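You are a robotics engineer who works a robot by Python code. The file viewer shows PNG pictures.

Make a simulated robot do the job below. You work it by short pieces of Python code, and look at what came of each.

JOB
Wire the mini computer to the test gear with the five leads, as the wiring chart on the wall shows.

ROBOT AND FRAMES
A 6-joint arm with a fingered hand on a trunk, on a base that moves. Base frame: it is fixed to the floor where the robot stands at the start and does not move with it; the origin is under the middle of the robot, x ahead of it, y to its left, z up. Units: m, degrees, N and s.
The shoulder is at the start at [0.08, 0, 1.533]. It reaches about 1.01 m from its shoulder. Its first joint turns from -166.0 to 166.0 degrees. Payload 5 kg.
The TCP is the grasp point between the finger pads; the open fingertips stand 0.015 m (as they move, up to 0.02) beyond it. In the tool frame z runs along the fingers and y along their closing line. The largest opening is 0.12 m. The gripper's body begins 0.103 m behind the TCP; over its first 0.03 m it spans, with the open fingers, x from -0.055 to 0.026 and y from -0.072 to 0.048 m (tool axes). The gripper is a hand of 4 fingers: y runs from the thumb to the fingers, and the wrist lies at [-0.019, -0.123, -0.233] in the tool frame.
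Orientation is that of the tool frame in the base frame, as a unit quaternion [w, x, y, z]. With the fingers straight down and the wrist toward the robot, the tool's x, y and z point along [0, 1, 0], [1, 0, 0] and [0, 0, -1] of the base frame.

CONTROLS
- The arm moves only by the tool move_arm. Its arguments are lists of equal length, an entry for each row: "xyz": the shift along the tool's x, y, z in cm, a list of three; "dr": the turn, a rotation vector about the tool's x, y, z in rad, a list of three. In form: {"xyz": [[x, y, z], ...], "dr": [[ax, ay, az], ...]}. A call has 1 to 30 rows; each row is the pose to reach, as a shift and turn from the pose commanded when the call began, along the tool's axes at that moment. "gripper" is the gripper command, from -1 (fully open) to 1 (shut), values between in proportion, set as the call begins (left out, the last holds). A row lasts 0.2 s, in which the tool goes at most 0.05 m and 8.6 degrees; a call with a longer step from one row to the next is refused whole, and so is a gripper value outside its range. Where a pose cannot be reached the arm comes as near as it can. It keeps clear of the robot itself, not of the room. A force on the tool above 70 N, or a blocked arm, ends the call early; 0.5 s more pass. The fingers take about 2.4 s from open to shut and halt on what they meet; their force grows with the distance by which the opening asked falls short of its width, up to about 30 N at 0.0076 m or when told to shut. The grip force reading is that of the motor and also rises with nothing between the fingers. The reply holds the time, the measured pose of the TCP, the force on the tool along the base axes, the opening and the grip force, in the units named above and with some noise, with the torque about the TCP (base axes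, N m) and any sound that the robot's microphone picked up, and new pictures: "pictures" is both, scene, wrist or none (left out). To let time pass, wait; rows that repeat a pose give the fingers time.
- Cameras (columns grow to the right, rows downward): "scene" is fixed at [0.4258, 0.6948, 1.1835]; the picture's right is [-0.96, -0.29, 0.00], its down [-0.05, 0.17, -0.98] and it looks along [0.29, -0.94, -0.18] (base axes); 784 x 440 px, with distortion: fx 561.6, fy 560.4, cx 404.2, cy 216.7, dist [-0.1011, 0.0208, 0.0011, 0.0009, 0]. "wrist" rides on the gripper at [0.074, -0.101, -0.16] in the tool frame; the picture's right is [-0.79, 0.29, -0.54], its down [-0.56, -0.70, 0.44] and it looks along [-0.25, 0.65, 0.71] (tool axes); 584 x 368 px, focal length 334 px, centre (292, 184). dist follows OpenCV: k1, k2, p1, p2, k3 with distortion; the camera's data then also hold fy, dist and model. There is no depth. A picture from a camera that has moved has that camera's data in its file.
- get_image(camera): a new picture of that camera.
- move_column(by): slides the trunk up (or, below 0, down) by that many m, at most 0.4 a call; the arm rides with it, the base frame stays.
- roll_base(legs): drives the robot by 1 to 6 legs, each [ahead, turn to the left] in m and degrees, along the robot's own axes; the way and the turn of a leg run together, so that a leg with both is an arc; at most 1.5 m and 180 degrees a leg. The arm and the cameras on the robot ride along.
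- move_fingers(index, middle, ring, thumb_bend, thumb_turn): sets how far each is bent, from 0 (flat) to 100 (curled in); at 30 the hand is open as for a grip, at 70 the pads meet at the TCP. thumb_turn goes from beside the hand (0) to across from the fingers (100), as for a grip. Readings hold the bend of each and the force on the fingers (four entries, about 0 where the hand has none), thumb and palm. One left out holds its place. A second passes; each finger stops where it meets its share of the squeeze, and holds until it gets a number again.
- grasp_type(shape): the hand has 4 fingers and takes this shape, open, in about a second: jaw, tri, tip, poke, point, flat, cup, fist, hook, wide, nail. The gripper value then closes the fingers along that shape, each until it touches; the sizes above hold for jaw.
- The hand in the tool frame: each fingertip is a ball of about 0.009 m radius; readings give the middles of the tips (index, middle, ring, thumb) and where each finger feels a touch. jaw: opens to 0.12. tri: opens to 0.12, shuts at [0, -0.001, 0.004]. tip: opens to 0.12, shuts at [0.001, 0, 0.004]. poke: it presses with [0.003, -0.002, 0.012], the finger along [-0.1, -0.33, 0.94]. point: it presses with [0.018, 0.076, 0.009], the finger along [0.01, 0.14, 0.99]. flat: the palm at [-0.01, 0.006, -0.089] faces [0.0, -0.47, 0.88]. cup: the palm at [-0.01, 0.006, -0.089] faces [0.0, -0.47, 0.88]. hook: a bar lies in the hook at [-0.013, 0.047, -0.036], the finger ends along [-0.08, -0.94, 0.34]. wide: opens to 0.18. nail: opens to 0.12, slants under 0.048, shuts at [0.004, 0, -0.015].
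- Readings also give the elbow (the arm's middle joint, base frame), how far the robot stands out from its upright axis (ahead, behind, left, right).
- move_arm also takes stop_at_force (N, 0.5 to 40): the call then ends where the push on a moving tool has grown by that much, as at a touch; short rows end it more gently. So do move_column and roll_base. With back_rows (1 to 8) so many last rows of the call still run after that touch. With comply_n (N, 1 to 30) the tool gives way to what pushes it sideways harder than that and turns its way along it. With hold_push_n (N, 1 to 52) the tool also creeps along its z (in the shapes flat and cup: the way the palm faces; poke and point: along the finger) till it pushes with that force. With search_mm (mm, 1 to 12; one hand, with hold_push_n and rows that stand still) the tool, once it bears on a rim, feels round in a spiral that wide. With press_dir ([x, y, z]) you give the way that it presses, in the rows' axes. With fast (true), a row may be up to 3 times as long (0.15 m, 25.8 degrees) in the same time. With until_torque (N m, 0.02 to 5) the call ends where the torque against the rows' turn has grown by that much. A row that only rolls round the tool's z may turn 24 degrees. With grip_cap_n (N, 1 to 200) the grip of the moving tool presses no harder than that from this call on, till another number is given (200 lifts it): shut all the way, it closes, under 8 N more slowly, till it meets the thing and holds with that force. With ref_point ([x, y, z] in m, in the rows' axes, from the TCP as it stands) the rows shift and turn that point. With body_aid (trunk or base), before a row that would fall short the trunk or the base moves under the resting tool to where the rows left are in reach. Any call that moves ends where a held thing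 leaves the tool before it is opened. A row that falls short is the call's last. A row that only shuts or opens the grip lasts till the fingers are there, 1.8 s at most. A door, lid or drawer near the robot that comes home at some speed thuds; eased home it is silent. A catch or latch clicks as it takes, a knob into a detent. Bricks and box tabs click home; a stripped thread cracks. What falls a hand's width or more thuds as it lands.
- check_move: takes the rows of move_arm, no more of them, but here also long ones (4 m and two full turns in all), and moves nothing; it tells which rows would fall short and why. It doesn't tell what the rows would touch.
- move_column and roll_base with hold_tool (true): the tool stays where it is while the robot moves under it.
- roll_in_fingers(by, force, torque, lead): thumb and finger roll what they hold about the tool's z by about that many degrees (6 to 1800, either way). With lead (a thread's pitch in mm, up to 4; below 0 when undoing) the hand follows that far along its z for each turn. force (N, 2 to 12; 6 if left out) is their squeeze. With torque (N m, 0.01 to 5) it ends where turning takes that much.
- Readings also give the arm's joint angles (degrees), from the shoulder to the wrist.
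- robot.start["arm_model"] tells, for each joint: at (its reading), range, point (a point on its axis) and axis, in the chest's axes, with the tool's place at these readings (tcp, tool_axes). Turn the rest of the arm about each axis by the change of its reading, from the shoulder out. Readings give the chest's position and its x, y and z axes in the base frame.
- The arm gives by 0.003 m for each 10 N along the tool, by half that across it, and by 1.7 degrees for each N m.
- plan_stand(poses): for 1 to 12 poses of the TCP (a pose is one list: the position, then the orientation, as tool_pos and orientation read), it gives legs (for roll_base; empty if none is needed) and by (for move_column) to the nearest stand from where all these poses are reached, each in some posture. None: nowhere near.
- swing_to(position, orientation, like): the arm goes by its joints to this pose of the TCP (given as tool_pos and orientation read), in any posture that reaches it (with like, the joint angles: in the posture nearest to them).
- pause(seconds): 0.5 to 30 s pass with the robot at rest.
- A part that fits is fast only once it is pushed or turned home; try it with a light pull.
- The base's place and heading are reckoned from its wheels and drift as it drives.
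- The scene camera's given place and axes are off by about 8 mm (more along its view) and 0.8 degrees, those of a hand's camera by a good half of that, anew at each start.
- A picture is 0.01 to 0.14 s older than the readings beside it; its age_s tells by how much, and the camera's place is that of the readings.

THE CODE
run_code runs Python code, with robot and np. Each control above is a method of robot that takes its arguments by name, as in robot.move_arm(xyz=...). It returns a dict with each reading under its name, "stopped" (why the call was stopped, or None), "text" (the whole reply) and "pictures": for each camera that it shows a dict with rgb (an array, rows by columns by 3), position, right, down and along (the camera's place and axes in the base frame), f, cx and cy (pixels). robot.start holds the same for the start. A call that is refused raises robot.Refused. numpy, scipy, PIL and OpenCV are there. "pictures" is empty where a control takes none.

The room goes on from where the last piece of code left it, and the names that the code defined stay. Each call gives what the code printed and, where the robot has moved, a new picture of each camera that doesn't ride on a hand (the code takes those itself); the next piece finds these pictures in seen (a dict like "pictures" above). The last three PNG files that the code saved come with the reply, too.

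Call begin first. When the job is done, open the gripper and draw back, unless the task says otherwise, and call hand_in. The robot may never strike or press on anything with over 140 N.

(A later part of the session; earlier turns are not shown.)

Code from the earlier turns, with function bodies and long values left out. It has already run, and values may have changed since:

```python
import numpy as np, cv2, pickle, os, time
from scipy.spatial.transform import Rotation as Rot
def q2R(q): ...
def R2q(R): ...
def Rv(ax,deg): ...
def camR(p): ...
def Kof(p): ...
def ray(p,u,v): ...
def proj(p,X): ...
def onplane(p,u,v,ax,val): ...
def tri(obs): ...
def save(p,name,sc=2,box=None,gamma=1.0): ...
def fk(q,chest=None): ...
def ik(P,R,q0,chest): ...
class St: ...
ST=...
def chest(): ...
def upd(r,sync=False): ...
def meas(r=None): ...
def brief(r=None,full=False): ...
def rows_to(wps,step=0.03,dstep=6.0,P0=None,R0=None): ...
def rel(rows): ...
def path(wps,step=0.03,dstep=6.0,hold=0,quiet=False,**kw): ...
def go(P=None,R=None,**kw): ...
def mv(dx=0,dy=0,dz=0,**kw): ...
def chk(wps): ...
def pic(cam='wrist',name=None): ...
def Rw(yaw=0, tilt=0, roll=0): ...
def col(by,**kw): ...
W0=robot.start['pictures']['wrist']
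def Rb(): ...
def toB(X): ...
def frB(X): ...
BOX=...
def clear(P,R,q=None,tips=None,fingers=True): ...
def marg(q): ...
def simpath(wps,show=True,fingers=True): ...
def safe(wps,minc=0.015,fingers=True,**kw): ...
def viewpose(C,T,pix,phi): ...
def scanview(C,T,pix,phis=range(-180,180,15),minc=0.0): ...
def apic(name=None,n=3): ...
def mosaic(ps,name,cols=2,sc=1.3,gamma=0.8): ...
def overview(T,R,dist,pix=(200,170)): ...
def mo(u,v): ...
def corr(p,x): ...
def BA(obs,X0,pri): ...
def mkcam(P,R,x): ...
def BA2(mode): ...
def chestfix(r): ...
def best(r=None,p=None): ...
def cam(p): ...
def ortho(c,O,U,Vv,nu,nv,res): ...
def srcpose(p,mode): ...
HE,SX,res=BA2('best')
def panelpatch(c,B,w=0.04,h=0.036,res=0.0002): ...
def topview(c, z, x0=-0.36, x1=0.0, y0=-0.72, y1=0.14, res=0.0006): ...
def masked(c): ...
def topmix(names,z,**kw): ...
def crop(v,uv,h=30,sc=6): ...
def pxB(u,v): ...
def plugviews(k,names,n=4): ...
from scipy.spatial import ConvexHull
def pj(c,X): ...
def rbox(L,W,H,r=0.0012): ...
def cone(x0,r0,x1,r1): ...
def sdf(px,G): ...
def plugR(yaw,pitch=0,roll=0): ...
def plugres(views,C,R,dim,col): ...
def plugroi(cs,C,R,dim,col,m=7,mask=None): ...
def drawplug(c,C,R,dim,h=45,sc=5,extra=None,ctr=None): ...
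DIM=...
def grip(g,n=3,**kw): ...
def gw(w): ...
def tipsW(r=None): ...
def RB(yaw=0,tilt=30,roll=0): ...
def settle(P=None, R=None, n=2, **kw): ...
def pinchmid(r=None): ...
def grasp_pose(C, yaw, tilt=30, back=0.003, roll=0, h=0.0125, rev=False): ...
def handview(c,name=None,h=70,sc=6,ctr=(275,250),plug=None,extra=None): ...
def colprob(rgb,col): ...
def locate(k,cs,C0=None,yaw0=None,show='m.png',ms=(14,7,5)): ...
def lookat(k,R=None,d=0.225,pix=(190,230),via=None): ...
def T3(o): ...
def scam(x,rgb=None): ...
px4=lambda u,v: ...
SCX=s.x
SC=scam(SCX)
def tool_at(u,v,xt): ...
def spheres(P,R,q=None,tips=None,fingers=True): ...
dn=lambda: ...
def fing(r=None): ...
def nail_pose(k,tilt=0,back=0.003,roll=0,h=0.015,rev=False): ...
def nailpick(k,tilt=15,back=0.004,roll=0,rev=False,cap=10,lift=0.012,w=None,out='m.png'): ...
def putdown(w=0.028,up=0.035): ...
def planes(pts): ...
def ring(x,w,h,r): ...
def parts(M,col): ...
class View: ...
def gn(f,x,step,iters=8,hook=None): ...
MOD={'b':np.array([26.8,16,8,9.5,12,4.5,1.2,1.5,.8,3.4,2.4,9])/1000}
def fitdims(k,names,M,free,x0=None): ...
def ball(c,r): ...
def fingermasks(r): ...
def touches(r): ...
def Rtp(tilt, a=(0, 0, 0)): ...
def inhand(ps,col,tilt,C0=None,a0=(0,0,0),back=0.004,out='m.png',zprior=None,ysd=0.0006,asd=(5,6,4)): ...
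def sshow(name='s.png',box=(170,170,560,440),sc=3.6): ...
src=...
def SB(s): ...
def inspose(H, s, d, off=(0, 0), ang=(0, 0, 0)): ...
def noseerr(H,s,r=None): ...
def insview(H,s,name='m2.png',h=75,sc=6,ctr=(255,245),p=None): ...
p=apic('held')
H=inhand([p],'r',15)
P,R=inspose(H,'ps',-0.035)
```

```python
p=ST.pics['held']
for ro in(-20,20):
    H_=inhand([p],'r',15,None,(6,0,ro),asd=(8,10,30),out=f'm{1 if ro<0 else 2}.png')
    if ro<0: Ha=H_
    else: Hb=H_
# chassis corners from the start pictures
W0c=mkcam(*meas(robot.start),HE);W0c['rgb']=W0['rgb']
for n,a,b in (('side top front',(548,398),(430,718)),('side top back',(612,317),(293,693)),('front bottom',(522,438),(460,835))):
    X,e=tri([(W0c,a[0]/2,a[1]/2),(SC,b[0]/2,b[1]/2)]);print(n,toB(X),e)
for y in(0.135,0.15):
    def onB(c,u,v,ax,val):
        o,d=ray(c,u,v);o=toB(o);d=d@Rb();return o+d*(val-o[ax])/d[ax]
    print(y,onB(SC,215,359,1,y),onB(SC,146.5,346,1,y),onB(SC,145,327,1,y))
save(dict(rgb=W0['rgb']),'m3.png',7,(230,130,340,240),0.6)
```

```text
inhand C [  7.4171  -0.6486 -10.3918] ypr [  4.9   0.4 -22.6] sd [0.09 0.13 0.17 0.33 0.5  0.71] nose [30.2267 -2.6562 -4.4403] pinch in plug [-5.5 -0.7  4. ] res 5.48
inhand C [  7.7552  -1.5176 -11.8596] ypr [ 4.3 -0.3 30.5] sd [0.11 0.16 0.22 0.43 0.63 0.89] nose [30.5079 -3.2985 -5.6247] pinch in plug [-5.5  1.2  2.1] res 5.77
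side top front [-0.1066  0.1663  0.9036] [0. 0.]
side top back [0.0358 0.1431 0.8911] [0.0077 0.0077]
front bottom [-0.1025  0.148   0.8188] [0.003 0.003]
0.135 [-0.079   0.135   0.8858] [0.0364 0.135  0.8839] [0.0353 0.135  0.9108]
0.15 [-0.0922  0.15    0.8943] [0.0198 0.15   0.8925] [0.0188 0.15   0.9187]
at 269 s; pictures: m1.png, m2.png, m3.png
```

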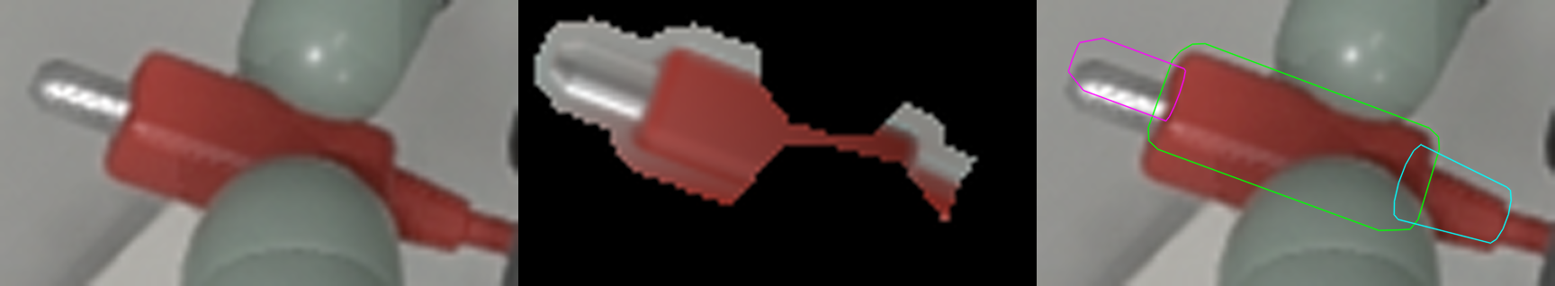

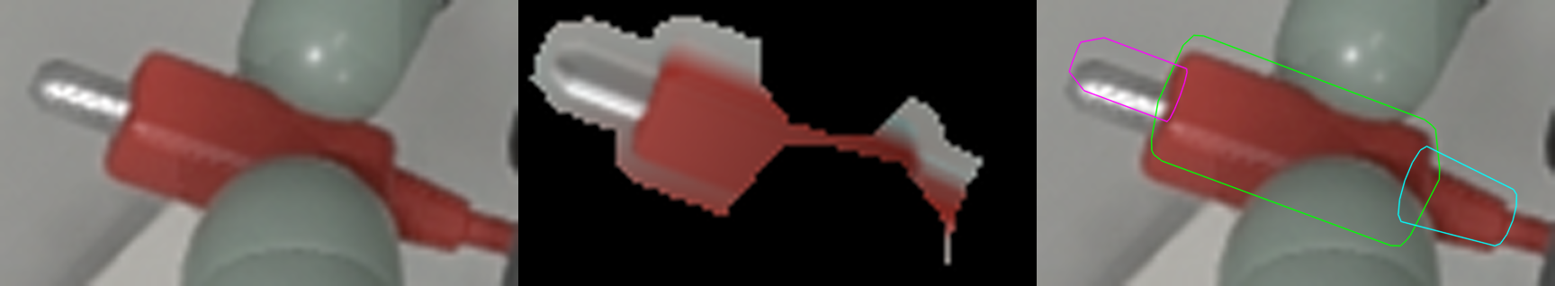

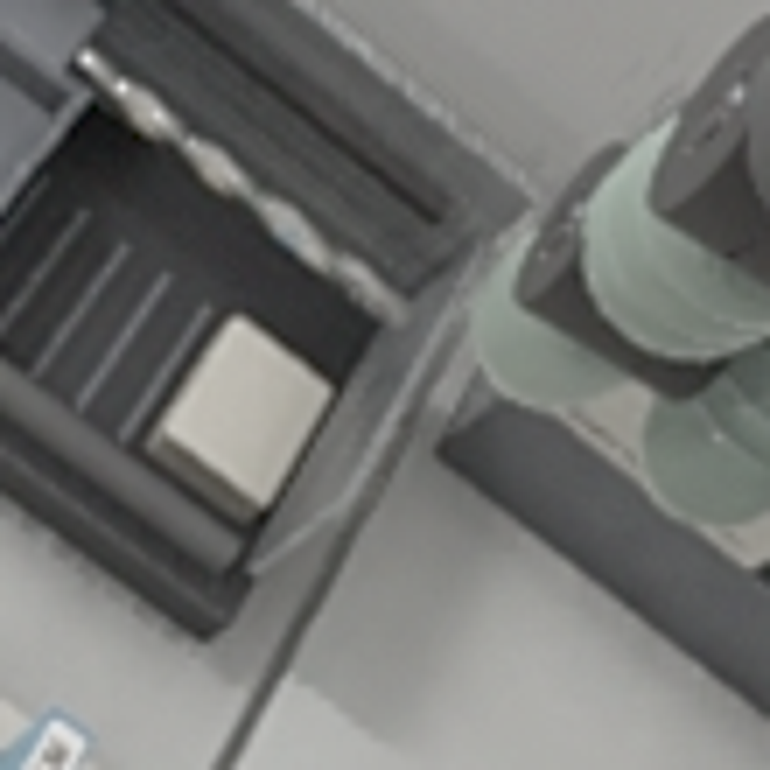

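```python
BOX.update(printer=[(-0.115,0.145,0),(0.2,0.55,0.92)])
src=r'''
_SIMPLE=[0,1,2,3,11,21]+list(range(25,35))
def vres_simple(s,C,R,PLs):
    a=s.design(C,R,PLs)[s.m];a=np.c_[a[:,:4],a[:,11],a[:,21],a[:,25:][:,[0,1,4]]]
    co=np.linalg.solve(a.T@a+0.02*np.eye(a.shape[1]),a.T@s.y);return (a@co-s.y).ravel()
def inhand(ps,col,tilt,C0=None,a0=(3,0,0),back=0.004,out='m.png',zprior=None,ysd=0.0007,asd=(6,8,8),coarse=None):
    r=ps[-1]['last'];t=np.array(r['fingertips']);M=MOD[col];PLs=[planes(p) for p in parts(M,col)]
    mid=(t[0]+t[3])/2;mid[1]+=0.0002;R0=Rtp(tilt)
    zp=(0.0078-M[2]/2)*(r['shape']=='nail') if zprior is None else zprior
    x=np.r_[mid+R0@[back,0,-zp] if C0 is None else C0,a0];mk=fingermasks(r)
    cs=[dict(mkcam(np.zeros(3),np.eye(3),HE),rgb=p['rgb']) for p in ps]
    def pri(x):
        R=Rtp(tilt,x[3:]);e=R.T@(mid-x[:3])
        return np.r_[(Rtp(tilt,[x[3],x[4],0]).T@(mid-x[:3]))[1]/ysd,(e[2]-zp)/0.002,x[3:]/np.array(asd)]
    if coarse or (coarse is None and C0 is None):
        vs_=[View(c,x[:3],Rtp(tilt,x[3:]),M,col,9,mk,ss=2) for c in cs];c=cs[0];cand=[]
        for du in range(-2,3):
            for dv in range(-2,3):
                y=x.copy();y[:3]+=(du*c['right']+dv*c['down'])*0.0013
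                cand.append((sum((vres_simple(v,y[:3],Rtp(tilt,y[3:]),PLs)**2).sum() for v in vs_),y))
        x=min(cand,key=lambda a:a[0])[1]
        f=lambda x:np.r_[np.concatenate([vres_simple(v,x[:3],Rtp(tilt,x[3:]),PLs) for v in vs_])/(60*len(vs_)**.5),pri(x)]
        x,sd,rr=gn(f,x,[.0004]*3+[1.5]*3,7)
    for mg,it in((6,5),(4,6)):
        vs_=[View(c,x[:3],Rtp(tilt,x[3:]),M,col,mg,mk) for c in cs]
        f=lambda x:np.r_[np.concatenate([v.res(x[:3],Rtp(tilt,x[3:]),PLs) for v in vs_])/(25*len(vs_)**.5),pri(x)]
        x,sd,rr=gn(f,x,[.00025]*3+[.7]*3,it,lambda x:[v.reweight(x[:3],Rtp(tilt,x[3:]),PLs,10) for v in vs_])
    R=Rtp(tilt,x[3:]);nose=x[:3]+R@[M[0]/2+M[3],0,0]
    print('inhand C',(x[:3]*1000).round(1),'ypr',x[3:].round(1),'sd',(sd*[1e3,1e3,1e3,1,1,1]).round(1),'nose',(nose*1000).round(1),'pinch in plug',(R.T@(mid-x[:3])*1000).round(1),'res',round(rr*25*len(vs_)**.5,2))
    if out: mosaic([v.show(x[:3],R,M,col,6) for v in vs_],out,1,0.9,1)
    return dict(C=x[:3],a=x[3:],R=R,nose=nose,tilt=tilt,col=col)
'''
open('lib12.py','w').write(src); exec(src)
H=inhand([ST.pics['held']],'r',15,asd=(8,10,30))
c0,C0_=chest()
for dz in(0,-0.1,-0.15):
    for ro in(0,8,15):
        P,R=inspose(H,'ps',0.0098,ang=(0,0,H['a'][2]+ro));q,e=ik(P,R,[-37,40,0,40,-31,-87,143],(c0+[0,0,dz],C0_));print(dz,ro,q.round(0),round(e,4),clear(P,R),R[:,2].round(2))
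```

```text
inhand C [ 7.  -2.1 -9.9] ypr [ 4.9 -1.5 10. ] sd [0.1 0.1 0.2 0.3 0.5 0.7] nose [29.6 -4.1 -3.2] pinch in plug [-5.5  0.5  4.3] res 4.91
0 0 [-36.  58.   0.  12. -36. -80. 145.] 0.0346 (0.0078, 'thip', 'knob2') [ 0.28 -0.04 -0.96]
0 8 [-34.  59.   0.  12. -31. -78. 145.] 0.0204 (0.0027, 'thip', 'knob2') [ 0.29  0.09 -0.95]
0 15 [-33.  59.   0.  12. -26. -75. 143.] 0.0085 (-0.0012, 'thip', 'knob2') [ 0.3   0.2  -0.93]
-0.1 0 [-36.  65.   0.  12. -36. -91. 141.] 0.0101 (0.0078, 'thip', 'knob2') [ 0.28 -0.04 -0.96]
-0.1 8 [-35.  60.   0.  26. -31. -95. 137.] 0.0 (0.0027, 'thip', 'knob2') [ 0.29  0.09 -0.95]
-0.1 15 [-33.  53.   0.  41. -26. -98. 133.] 0.0 (-0.0012, 'thip', 'knob2') [ 0.3   0.2  -0.93]
-0.15 0 [-36.  69.   0.  12. -37. -97. 139.] 0.001 (0.0078, 'thip', 'knob2') [ 0.28 -0.04 -0.96]
-0.15 8 [ -35.   58.    0.   39.  -32. -104.  132.] 0.0 (0.0027, 'thip', 'knob2') [ 0.29  0.09 -0.95]
-0.15 15 [ -33.   54.    0.   49.  -26. -106.  130.] 0.0 (-0.0012, 'thip', 'knob2') [ 0.3   0.2  -0.93]
at 269 s; pictures: m.png
```

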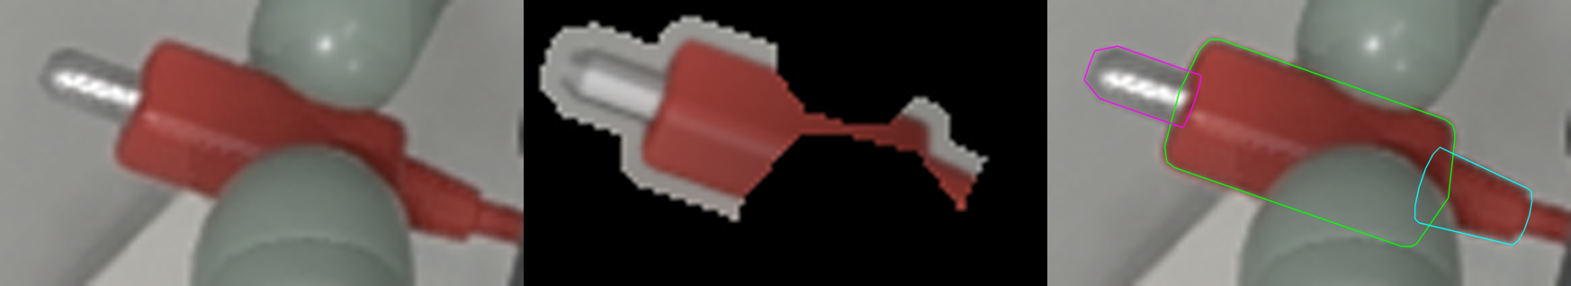

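```python
ro0=H['a'][2]
for dz in(0,-0.08,-0.15):
    for d,ro in((-0.05,15),(-0.03,5),(0.0098,5)):
        P,R=inspose(H,'ps',d,ang=(0,0,ro0+ro));q,e=ik(P,R,[-37,40,0,40,-31,-87,143],(c0+[0,0,dz],C0_));print(dz,d,ro,q.round(0),round(e,4),clear(P,R))
P,R=inspose(H,'ps',-0.05,ang=(0,0,ro0+15))
safe([(P,R)],step=0.012,hold=1,minc=0.005);fing()
r=col(-0.13,hold_tool=True);print(r['trunk travel left (down, up)'],r['chest position'],chestfix(r)[0]);fing()
```

```text
0 -0.05 15 [-36.  43.   0.  45. -25. -94. 139.] 0.0 (0.0292, 'thip', 'printer')
0 -0.03 5 [-37.  58.   0.  12. -33. -83. 147.] 0.0076 (0.0233, 'thmp', 'printer')
0 0.0098 5 [-35.  58.   0.  12. -33. -79. 145.] 0.0257 (0.0046, 'thip', 'knob2')
-0.08 -0.05 15 [ -36.   42.    0.   59.  -26. -106.  133.] 0.0 (0.0292, 'thip', 'printer')
-0.08 -0.03 5 [ -37.   51.    0.   39.  -33. -102.  136.] 0.0 (0.0233, 'thmp', 'printer')
-0.08 0.0098 5 [-35.  64.   0.  12. -33. -88. 142.] 0.0057 (0.0046, 'thip', 'knob2')
-0.15 -0.05 15 [ -36.   44.    0.   67.  -28. -115.  128.] 0.0005 (0.0292, 'thip', 'printer')
-0.15 -0.03 5 [ -37.   51.    0.   51.  -35. -112.  129.] 0.0 (0.0233, 'thmp', 'printer')
-0.15 0.0098 5 [ -35.   60.    0.   32.  -34. -103.  133.] 0.0 (0.0046, 'thip', 'knob2')
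sim: clear (0.0292, 'thip', 'printer') margin 15.2 err 0.0 q [-36.  43.   0.  45. -25. -94. 139.]
t 270.7 P [0.8348 0.0768 0.8862] dP [ 0.1304 -0.8613  3.2626] dR [ 0.2 -0.1 -0.3] F [0.6, 0.3, -0.1] w 0.005 ff [9.1, 0.1, 0.0, 0.0, 8.8, 0.0] q [-35.5, 42.5, 0.0, 45.8, -24.9, -94.1, 138.7]  
   >> touch: [[0.0025, 0.0035, -0.012], -, -, [0.002, -0.007, -0.0138]]
   >> joints allow a turn about the tool's z of: [30.0, -250.0]
  tips [0.005, 0.01, -0.014] [0.0011, -0.0133, -0.0172] ff [9.1, 0.1, 0.0, 0.0, 8.8, 0.0] w 0.005 ['touch: [[0.0025, 0.0035, -0.012], -, -, [0.002, -0.007, -0.0138]]'] 
t 273.3 P [0.835  0.0769 0.886 ] dP [0. 0. 0.] dR [0. 0. 0.] F [0.6, 0.7, 0.3] w 0.005 ff [9.0, 0.0, 0.0, 0.0, 9.0, 0.1] q [-35.5, 43.5, 0.0, 65.8, -27.1, -113.1, 129.1]  
   >> touch: [[0.003, 0.0035, -0.012], -, -, [0.0021, -0.0076, -0.0153]]
[-0.602, 0.238] [0.146, -0.1906, 1.3222] [ 0.1458 -0.1909  1.3218]
  tips [0.005, 0.01, -0.014] [0.0011, -0.0133, -0.0172] ff [9.0, 0.0, 0.0, 0.0, 9.0, 0.1] w 0.005 ['touch: [[0.003, 0.0035, -0.012], -, -, [0.0021, -0.0076, -0.0153]]']
at 273 s; pictures: scene
```

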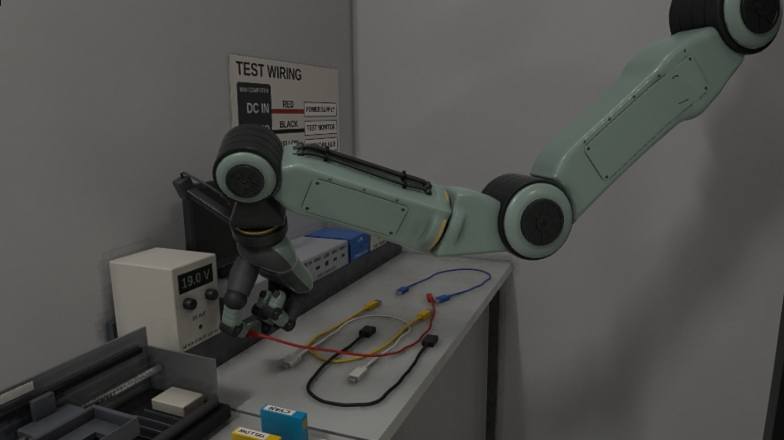

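```python
P,R=inspose(H,'ps',-0.02,ang=(0,0,ro0+6))
safe([(P,R)],step=0.008,hold=1,minc=0.004);print(settle(P,R))
p=apic('held2');H=inhand([p],'r',15,H['C'],H['a'],asd=(8,10,30),out='m1.png');print(noseerr(H,'ps'))
print(fk(ST.last['joint angles'],chestfix(ST.last))[0],meas()[0],srcpose(p,'cam')[0])
insview(H,'ps',p=p,h=100,sc=4,ctr=(230,245))
def sceneview(H,s,name='m3.png',h=40,sc=10):
    a=np.mean([pic('scene')['rgb'].astype(float) for i in range(3)],0).astype(np.uint8);c=scam(SCX,a);ctr=proj(c,frB(SB(s)+[-0.025,0,0]))[0]
    im=crop(c,ctr,h,sc);im=(255*(im/255.)**0.6).astype(np.uint8);o=np.array([int(ctr[0])-h,int(ctr[1])-h]);P,R=best()
    for X,cl in((frB(SB(s)),(255,255,0)),(P+R@H['nose'],(255,0,255)),(P+R@H['C'],(0,255,0))):
        cv2.drawMarker(im,tuple(int(x) for x in ((proj(c,X)[0]-o+.5)*sc-.5).round()),cl,cv2.MARKER_CROSS,12)
    save(im,name,1)
sceneview(H,'ps')
```

```text
sim: clear (0.0245, 'thmp', 'printer') margin 7.2 err 0.0 q [ -37.   52.    0.   46.  -34. -108.  131.]
t 274.6 P [0.8672 0.0732 0.884 ] dP [ 2.7689 -0.2653  1.1215] dR [-0.3 -0.1  0.1] F [0.0, 0.8, 0.0] w 0.005 ff [9.1, 0.0, 0.0, 0.1, 8.9, 0.0] q [-36.5, 52.7, 0.0, 44.9, -34.0, -107.4, 131.3]  
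   >> touch: [[0.003, 0.0043, -0.012], -, -, [0.0016, -0.0068, -0.0136]]
   >> joints allow a turn about the tool's z of: [20.0, -260.0]
[ 0.1856  0.9343 -0.1642]
inhand C [ 7.1 -2.2 -9.7] ypr [6.6 0.9 7.7] sd [0.1 0.1 0.2 0.3 0.4 0.6] nose [29.9 -4.9 -3.9] pinch in plug [-5.4  0.5  4.7] res 4.97
(array([-19.8932,   1.5351,   0.8592]), array([ 1.2038,  2.99  , 13.5874]))
[0.8644 0.0744 0.8828] [0.8654 0.0744 0.8822] [0.864  0.0754 0.8835]
at 277 s; pictures: scene, m1.png, m2.png, m3.png
```

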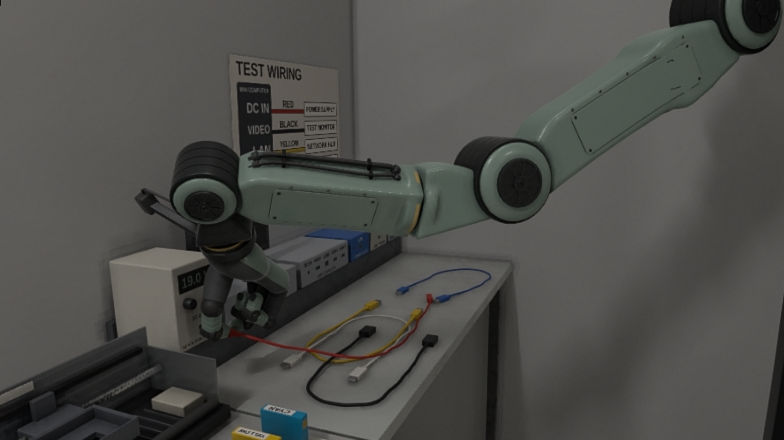

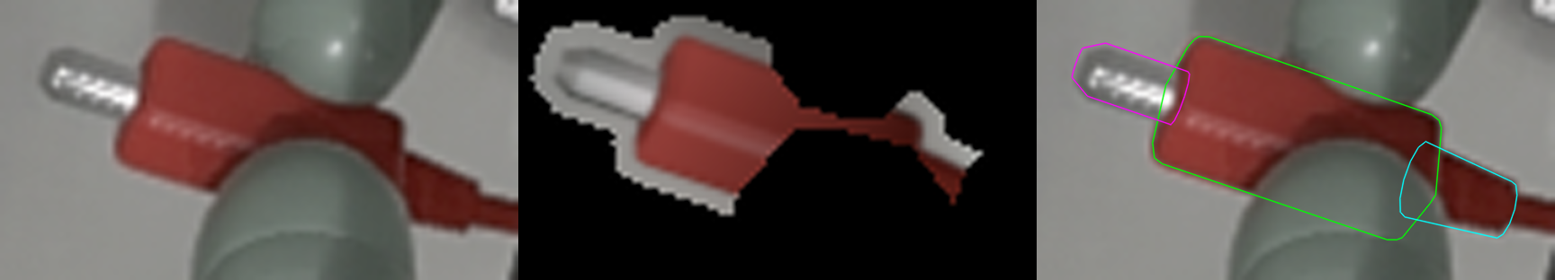

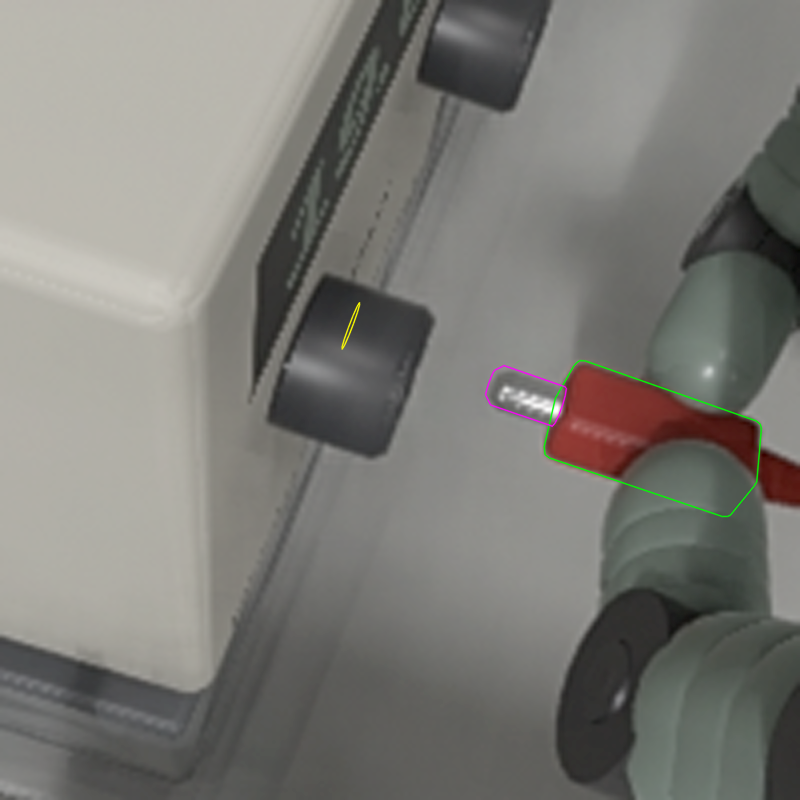

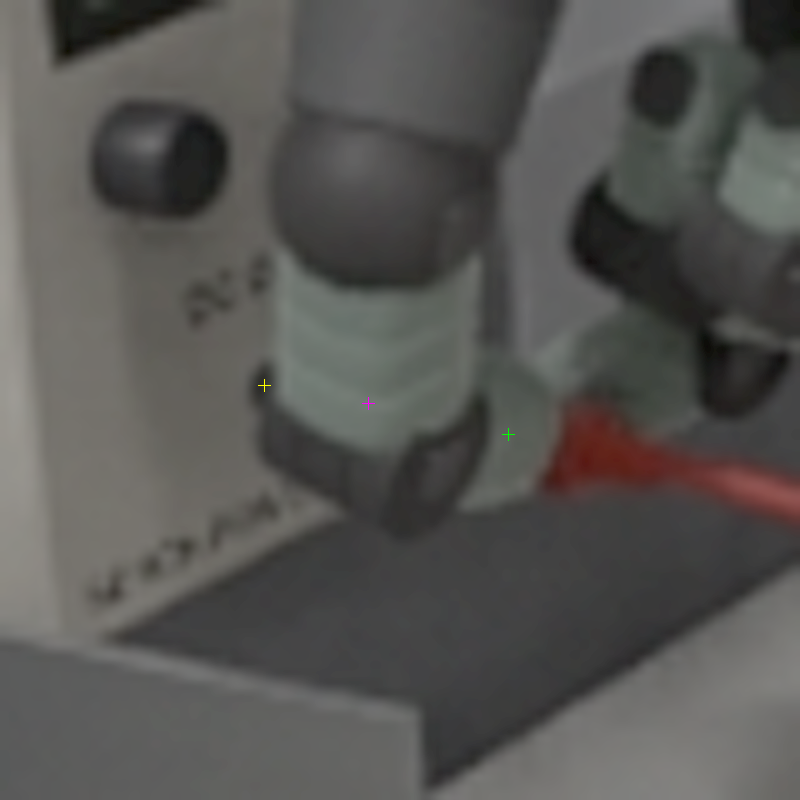

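```python
src=r'''
def Fb(r=None):
    r=r or ST.last;return np.array(r.get('mean force') or r['force'])@Rb()
def log(H,s):
    e,a=noseerr(H,s);r=ST.last;snd=[l for l in r['text'].split('\n') if 'sound' in l or 'click' in l or 'heard' in l]
    print('nose',e.round(1),'ang',a.round(1),'F',Fb().round(1),'ff',r['finger forces'][0],r['finger forces'][4],'tips',(np.array(r['fingertips'])[[0,3]]*1000).ravel(),snd or '',r['stopped'] or '')
    return e
def bmv(dx=0,dy=0,dz=0,**kw):
    kw.setdefault('quiet',True);return go(ST.P+Rb()@np.array([dx,dy,dz]),**kw)
def align(H,s,d,off=(0,0),ang=(0,0,0),n=4,tol=0.35):
    P,R=inspose(H,s,d,off,ang)
    b,Rm=best();go(P+(ST.P-b)*0.7,R,step=0.006,hold=2,quiet=True)
    for i in range(n):
        e,a=noseerr(H,s);e=e-np.array([d,*off])*1000
        if np.abs(e[1:]).max()<tol: break
        bmv(0,-e[1]*0.0007,-e[2]*0.0007,hold=2)
    log(H,s)
def creep(H,s,to,fmax=5,step=0.001,off=(0,0),fb=True,nmax=25):
    for i in range(nmax):
        e,a=noseerr(H,s);F=Fb()
        if e[0]>=to*1000 or -F[0]>fmax or ST.last['stopped']: break
        c=-(e[1:]/1000-np.array(off))*0.5*(fb and e[0]<0.5 and abs(F[0])<1)
        bmv(step,*c,hold=3);log(H,s)
'''
open('lib13.py','w').write(src); exec(src)
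H['nose']=np.array([29.8,-4.5,-3.5])/1000;H['a']=np.array([5.8,-0.3,8.5]);H['R']=Rtp(15,H['a'])
ANG=(0,0,8.5+5)
align(H,'ps',-0.004,ang=ANG)
creep(H,'ps',0.004,fmax=3.5)
insview(H,'ps',h=100,sc=4,ctr=(230,245));
```

```text
nose [-4.6 -0.1 -0.3] ang [ 0.1 -0.  13.3] F [-0.1  0.6 -0. ] ff 8.6 8.5 tips [  4.3  10.  -14.1   0.5 -13.7 -16.4]  
nose [-2.5  0.2  0.5] ang [ 0.1 -0.1 13.3] F [-0.4 -0.4 -0.3] ff 8.7 8.4 tips [  4.3  10.  -14.1   0.5 -13.7 -16.4]  
nose [-2.5 -0.2 -1. ] ang [ 0.1 -0.1 13.2] F [ 0.1  0.2 -0.2] ff 8.6 8.6 tips [  4.3  10.  -14.1   0.5 -13.7 -16.4]  
nose [-1.   1.3  0.9] ang [ 0.1 -0.  13.3] F [-0.1 -0.2 -0. ] ff 8.6 8.5 tips [  4.3  10.  -14.1   0.5 -13.7 -16.4]  
nose [ 0.2 -1.1  0.3] ang [ 0.1 -0.  13.3] F [ 0.1  0.2 -0.1] ff 8.7 8.7 tips [  4.3  10.  -14.1   0.5 -13.7 -16.4]  
nose [ 0.8 -0.5 -0.6] ang [ 0.  -0.1 13.3] F [-0.3 -0.2  0. ] ff 9.1 8.6 tips [  4.3  10.  -14.1   2.4 -14.2 -17.8]  
nose [ 1.6  0.1 -0.8] ang [ 0.  -0.  13.4] F [-1.3 -1.1 -0.1] ff 9.2 8.3 tips [  4.3  10.  -14.1   2.4 -14.2 -17.8]  
nose [ 2.6  0.5 -0.1] ang [ 0.1 -0.1 13.3] F [-2.4 -1.2 -0.7] ff 8.9 7.7 tips [  4.3  10.  -14.1   2.4 -14.2 -17.8]  
nose [ 3.9  0.5 -0.8] ang [ 0.1 -0.1 13.3] F [-4.1 -1.4  0.1] ff 9.1 7.9 tips [  4.3  10.  -14.1   2.4 -14.2 -17.8]
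at 286 s; pictures: scene, m2.png
```

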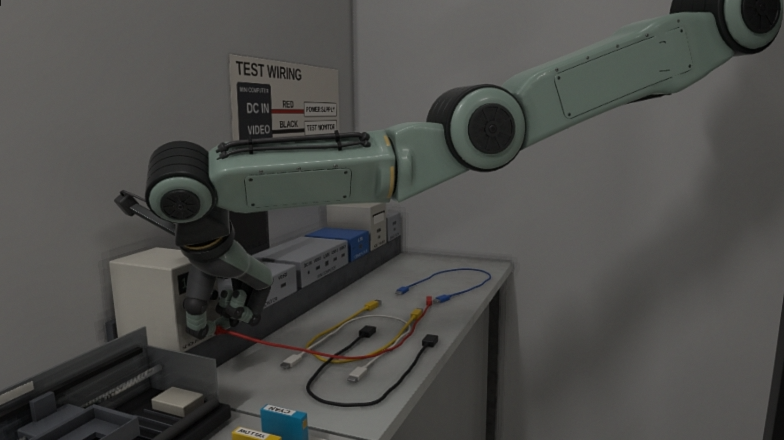

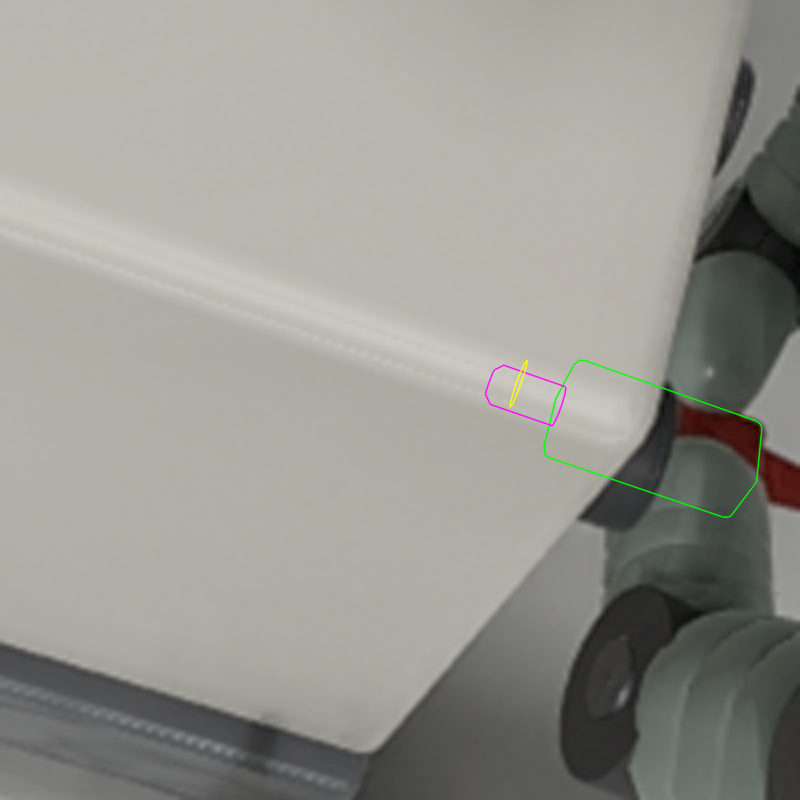

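```python
ims=[crop('held2',(305,252),28,8),crop(apic(),(305,252),28,8)]
bmv(0,-0.001,0,hold=5);log(H,'ps')
bmv(0,-0.0007,0,hold=5);log(H,'ps')
ims.append(crop(apic(),(305,252),28,8))
mosaic(ims,'m.png',3,1,0.7);print(ST.last['wrist_torque'],ST.last['joint angles'])
sceneview(H,'ps')
```

```text
nose [ 3.6 -0.1  0.8] ang [ 0.1  0.  13.3] F [-2.6 -0.4  0. ] ff 8.8 8.1 tips [  4.3  10.  -14.1   2.4 -14.2 -17.8]  
nose [ 4.1 -1.3 -0.7] ang [ 0.1 -0.  13.3] F [-1.6  0.   0.8] ff 8.7 9.1 tips [  4.3  10.  -14.1   2.4 -14.2 -17.8]  
[0.03, -0.03, 0.02] [-35.3, 61.3, 0.0, 27.1, -32.8, -100.9, 135.3]
at 289 s; pictures: scene, m.png, m3.png
```

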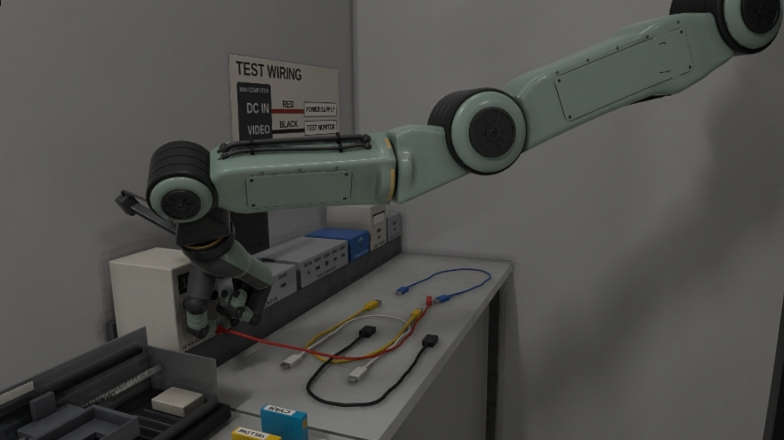

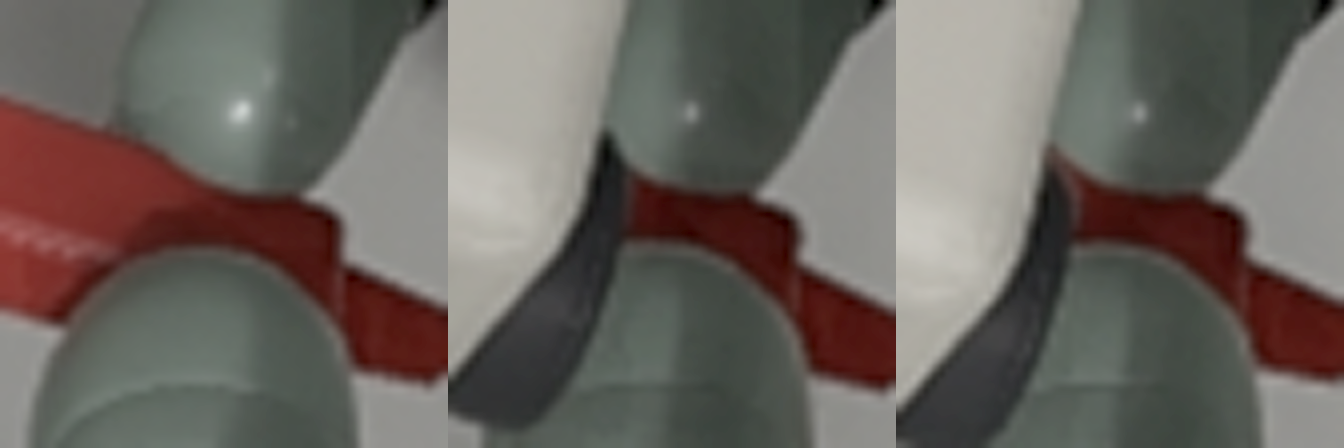

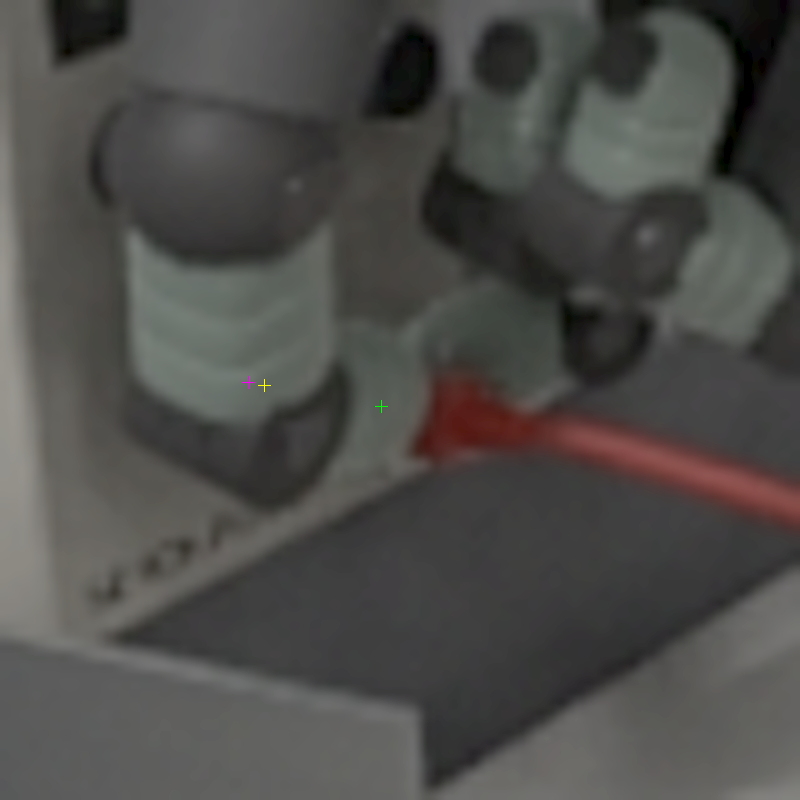

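```python
grip(1,5,grip_cap_n=14);log(H,'ps')
creep(H,'ps',0.012,fmax=8,fb=False)
ims.append(crop(apic(),(305,252),28,8));mosaic(ims,'m.png',4,0.8,0.7);print(ST.last['text'])
sceneview(H,'ps')
```

```text
nose [ 4.  -1.3 -0.7] ang [ 0.1 -0.  13.3] F [-1.5  0.2  0.5] ff 12.1 12.5 tips [  4.3  10.  -14.1   2.4 -14.2 -17.8]  
nose [ 4.4 -1.3 -0.9] ang [ 0.1 -0.1 13.2] F [-4.3  0.2  0.2] ff 12.2 12.5 tips [  4.3  10.  -14.1   2.4 -14.2 -17.8]  
nose [ 5.4 -0.6 -0.5] ang [ 0.2 -0.  13.2] F [-4.7 -0.1  0.1] ff 11.9 12.3 tips [  4.3  10.  -14.1   0.5 -14.3 -17.4]  
nose [ 6.  -1.1 -0.2] ang [ 0.  -0.1 13.2] F [-5.9 -0.5  0.3] ff 12.3 12.0 tips [  4.3  10.  -14.1   0.5 -14.3 -17.4]  
nose [ 6.4 -1.  -0.4] ang [ 0.1 -0.1 13.2] F [-7.  -0.7  0.4] ff 12.4 12.1 tips [  4.3  10.  -14.1   0.5 -14.3 -17.4]  
nose [ 7.4 -0.1 -1.2] ang [ 0.1 -0.  13.2] F [-8.4 -0.3  1.2] ff 12.7 12.7 tips [  4.3  10.  -14.1   0.5 -14.3 -17.4]  
clock: 294.2
tool_pos: [0.8904, 0.0715, 0.8826]
orientation: [-0.029, 0.986, -0.093, 0.132]
force: [-8.7, 0.6, 1.2]
mean force: [-8.39, 0.39, 1.2]
wrist_torque: [0.02, -0.11, -0.03]
gripper_width: 0.0041
finger_force: 14.0
shape: nail
bend: [75.0, 100.0, 100.0, 48.0, 100.0]
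finger forces: [12.7, 0.0, 0.0, 0.1, 12.7, 0.0]
fingertips: [[0.0043, 0.01, -0.0141], [-0.0109, -0.0029, -0.069], [-0.0331, -0.0049, -0.0784], [0.0005, -0.0143, -0.0174]]
touch: [[0.0029, 0.0039, -0.0118], -, -, [0.0022, -0.0063, -0.0142]]
joint angles: [-35.2, 63.7, 0.0, 21.9, -32.6, -98.5, 136.7]
elbow: [0.5509, 0.0097, 1.1777]
joints allow a turn about the tool's z of: [0.0, -230.0]
trunk travel left (down, up): [-0.602, 0.238]
robot x, y, heading: [0.1435, -0.1927, -2.9]
stands out: [0.786, 0.296, 0.481, 0.338]
chest position: [0.1439, -0.1905, 1.3226]
chest axes: [[0.9986, -0.0525, 0.0011], [0.0525, 0.9986, -0.0001], [-0.001, 0.0001, 1.0]]
at 294 s; pictures: scene, m.png, m3.png
```

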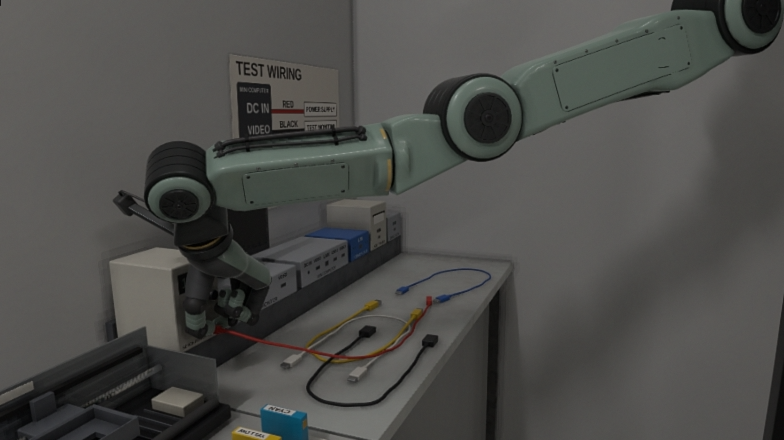

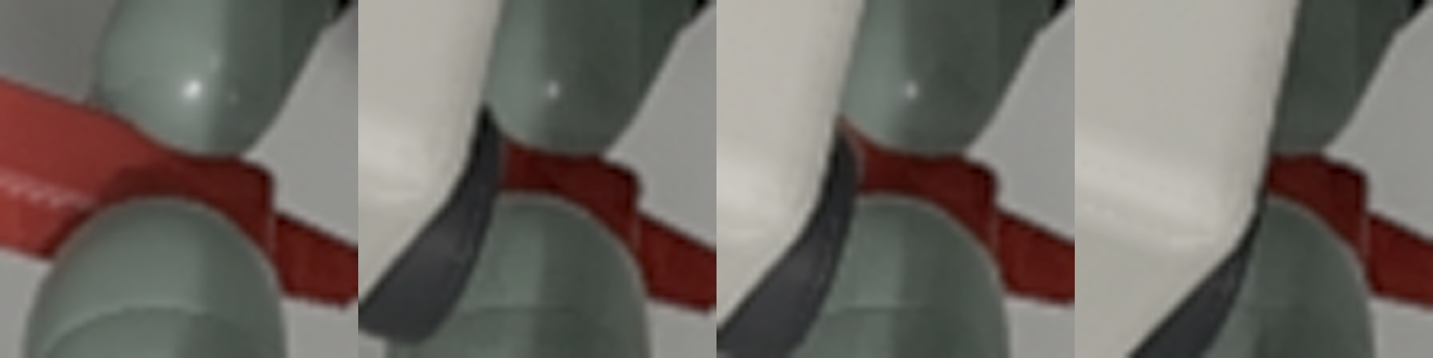

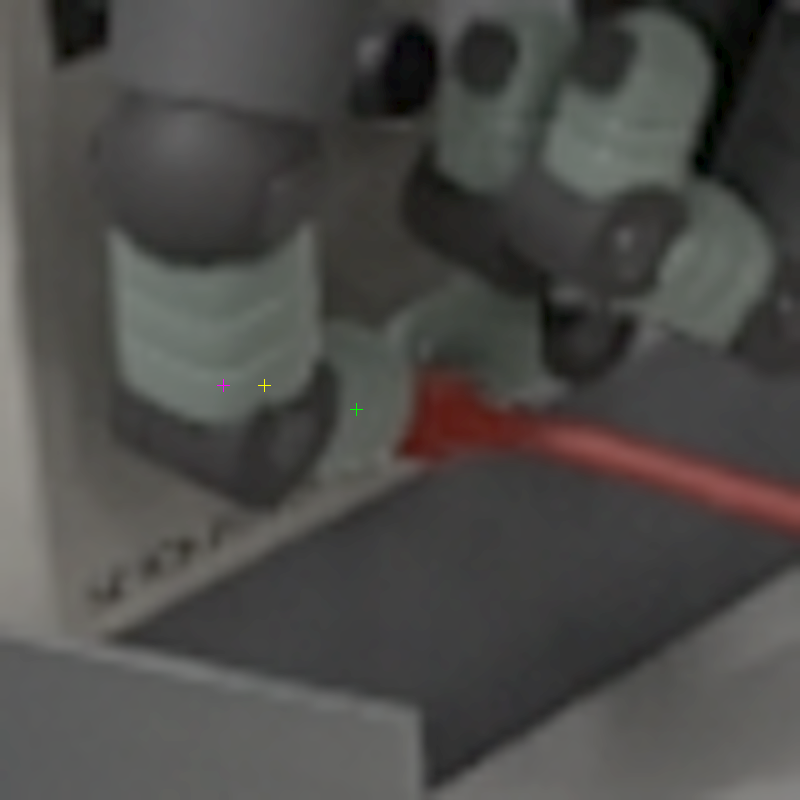

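```python
bmv(-0.004,0,0,step=0.002,hold=3);log(H,'ps')
Pc,Rc_=ST.P.copy(),ST.R.copy()
r=robot.move_column(by=-0.03,hold_tool=True);upd(r,True);log(H,'ps');print(ST.P-Pc,r['joint angles'],r['trunk travel left (down, up)'])
bmv(hold=3);log(H,'ps')
```

```text
nose [ 5.5 -0.5  0.1] ang [ 0.2 -0.  13.3] F [0.1 0.6 0.8] ff 12.4 13.5 tips [  4.3  10.  -14.1   2.4 -14.2 -16.8]  
nose [ 5.2 -0.5  0.3] ang [ 0.2 -0.  13.3] F [-0.7  0.8 -0.6] ff 12.3 12.6 tips [  4.3  10.  -14.1   2.4 -14.2 -16.8]  
[ 0.0014 -0.0004  0.0008] [-35.3, 61.3, 0.0, 28.6, -33.0, -102.1, 134.4] [-0.594, 0.246]
nose [ 5.2 -0.5  0.3] ang [ 0.2 -0.  13.3] F [-1.2  0.3 -0.3] ff 12.4 12.7 tips [  4.3  10.  -14.1   2.4 -14.2 -16.8]
at 299 s; pictures: scene
```

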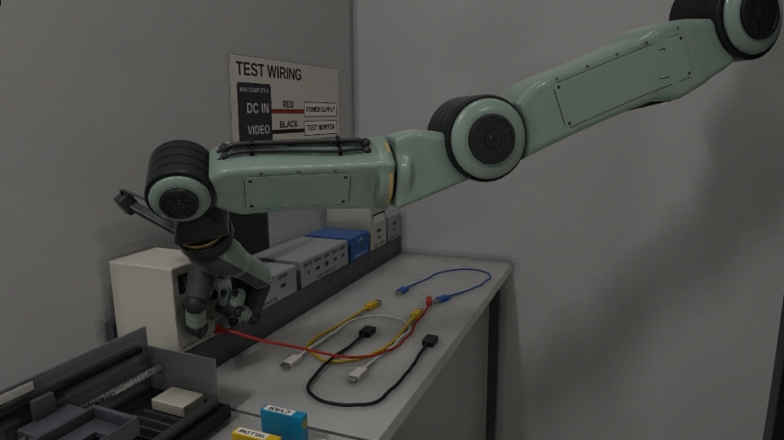

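```python
print(r['text'][-400:])
r=robot.move_column(by=-0.03,hold_tool=True);upd(r,True);log(H,'ps');print(r['text'])
```

```text
nt angles: [-35.3, 61.3, 0.0, 28.6, -33.0, -102.1, 134.4]
elbow: [0.5423, 0.0094, 1.1532]
out of reach, approached as far as the arm can: row 1
trunk travel left (down, up): [-0.594, 0.246]
robot x, y, heading: [0.1435, -0.1927, -2.9]
stands out: [0.785, 0.296, 0.48, 0.338]
chest position: [0.1463, -0.1903, 1.3152]
chest axes: [[0.9986, -0.0526, 0.0], [0.0526, 0.9986, -0.0002], [0.0, 0.0002, 1.0]]
nose [ 5.3 -0.5 -0.6] ang [ 0.1 -0.  13.3] F [ 0.2 -0.5 -0.5] ff 12.7 12.6 tips [  4.3  10.  -14.1   2.4 -14.2 -16.8]  
clock: 299.7
tool_pos: [0.8892, 0.0707, 0.8846]
orientation: [-0.029, 0.987, -0.094, 0.131]
force: [0.2, -0.5, -0.5]
wrist_torque: [0.03, 0.01, -0.02]
gripper_width: 0.0035
finger_force: 13.9
shape: nail
bend: [75.0, 100.0, 100.0, 48.0, 100.0]
finger forces: [12.7, 0.0, 0.1, 0.0, 12.6, 0.0]
fingertips: [[0.0043, 0.01, -0.0141], [-0.0109, -0.0029, -0.069], [-0.0331, -0.0049, -0.0784], [0.0024, -0.0142, -0.0168]]
touch: [[0.0034, 0.0042, -0.0121], -, -, [0.0019, -0.0073, -0.013]]
joint angles: [-35.3, 60.6, 0.0, 34.9, -33.8, -106.8, 131.3]
elbow: [0.5417, 0.004, 1.1193]
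trunk travel left (down, up): [-0.564, 0.276]
robot x, y, heading: [0.1435, -0.1927, -2.9]
stands out: [0.785, 0.296, 0.48, 0.338]
chest position: [0.1463, -0.1898, 1.2866]
chest axes: [[0.9986, -0.0527, 0.0], [0.0527, 0.9986, -0.0001], [0.0001, 0.0001, 1.0]]
at 300 s; pictures: scene
```

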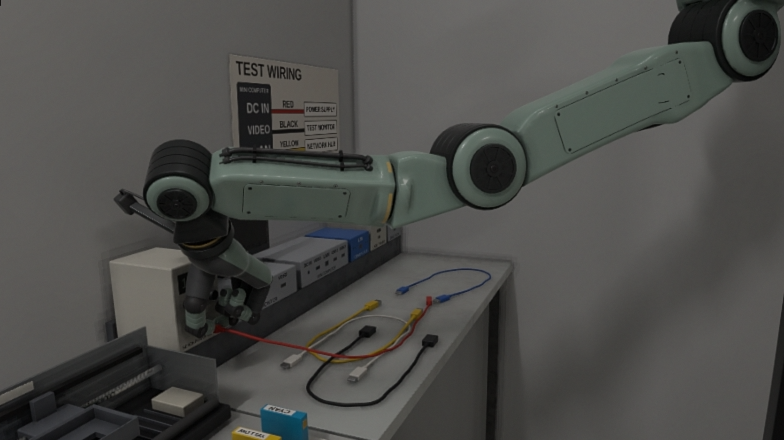

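```python
grip(1,5,grip_cap_n=20);log(H,'ps')
bmv(0.003,0,0,step=0.0015,hold=3);log(H,'ps')
creep(H,'ps',0.0125,fmax=15,fb=False)
print(ST.last['text'])
sceneview(H,'ps');save(crop(apic(),(305,252),60,6),'m.png',1,gamma=.7)
```

```text
nose [ 4.9 -0.7 -1. ] ang [ 0.1 -0.1 13.2] F [ 0.2 -0.5  0.1] ff 19.3 19.1 tips [  6.4  10.1 -14.1   2.1 -12.8 -16.1]  
nose [ 6.  -0.8 -1.5] ang [-0.  -0.2 13.2] F [-6.  -1.1 -0.2] ff 19.5 18.5 tips [  6.1  10.7 -14.7   2.1 -12.8 -16.1]  
nose [ 6.8 -0.9 -2.4] ang [-0.  -0.2 13.2] F [-8.2 -1.6  0.4] ff 19.4 18.2 tips [  6.1  10.7 -14.7   2.1 -12.8 -16.1]  
nose [ 7.7  0.1 -2.4] ang [ 0.  -0.2 13.2] F [-10.3  -1.7   0.2] ff 19.4 18.1 tips [  6.1  10.7 -14.7   2.1 -12.8 -16.1]  
nose [ 8.3  0.3 -2.8] ang [ 0.  -0.1 13.2] F [-11.   -2.    0.1] ff 19.3 18.0 tips [  6.1  10.7 -14.7   2.1 -12.8 -16.1]  
nose [ 9.  -0.3 -2.2] ang [ 0.1 -0.1 13.3] F [-12.4  -0.9   0.1] ff 19.0 18.4 tips [  6.1  10.7 -14.7   2.1 -12.8 -16.1]  
nose [10.9 -0.5 -2. ] ang [ 0.  -0.2 13.2] F [-8.9 -0.4  0.3] ff 19.1 18.5 tips [  6.1  10.7 -14.7   2.1 -12.8 -16.1] ['heard: snap'] 
nose [11.6  0.  -3.1] ang [ 0.2 -0.3 13.2] F [-10.7  -0.5   0.7] ff 19.0 19.0 tips [  6.1  10.7 -14.7   2.1 -12.8 -16.1]  
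nose [12.5  0.5 -2.3] ang [ 0.2 -0.1 13.2] F [-13.1  -0.6   1.2] ff 19.1 19.0 tips [  6.1  10.7 -14.7   2.1 -12.8 -16.1]  
clock: 308.1
tool_pos: [0.896, 0.0711, 0.8834]
orientation: [-0.029, 0.987, -0.094, 0.131]
force: [-13.4, 0.3, 0.4]
mean force: [-13.07, 0.39, 1.17]
wrist_torque: [0.0, -0.14, -0.02]
gripper_width: 0.0032
finger_force: 20.0
shape: nail
bend: [74.0, 100.0, 100.0, 48.0, 100.0]
finger forces: [19.1, 0.1, 0.0, 0.0, 19.0, 0.1]
fingertips: [[0.0061, 0.0107, -0.0147], [-0.0109, -0.0029, -0.069], [-0.0331, -0.0049, -0.0784], [0.0021, -0.0128, -0.0161]]
touch: [[0.0023, 0.0044, -0.0103], -, -, [-0.0002, -0.0057, -0.0116]]
joint angles: [-35.0, 63.5, 0.0, 28.5, -33.3, -103.8, 132.9]
elbow: [0.5505, 0.0041, 1.1399]
joints allow a turn about the tool's z of: [0.0, -230.0]
trunk travel left (down, up): [-0.564, 0.276]
robot x, y, heading: [0.1434, -0.1927, -2.9]
stands out: [0.791, 0.296, 0.48, 0.338]
chest position: [0.1444, -0.1908, 1.2869]
chest axes: [[0.9986, -0.0525, 0.0016], [0.0525, 0.9986, -0.0001], [-0.0016, 0.0002, 1.0]]
at 308 s; pictures: scene, m3.png, m.png
```

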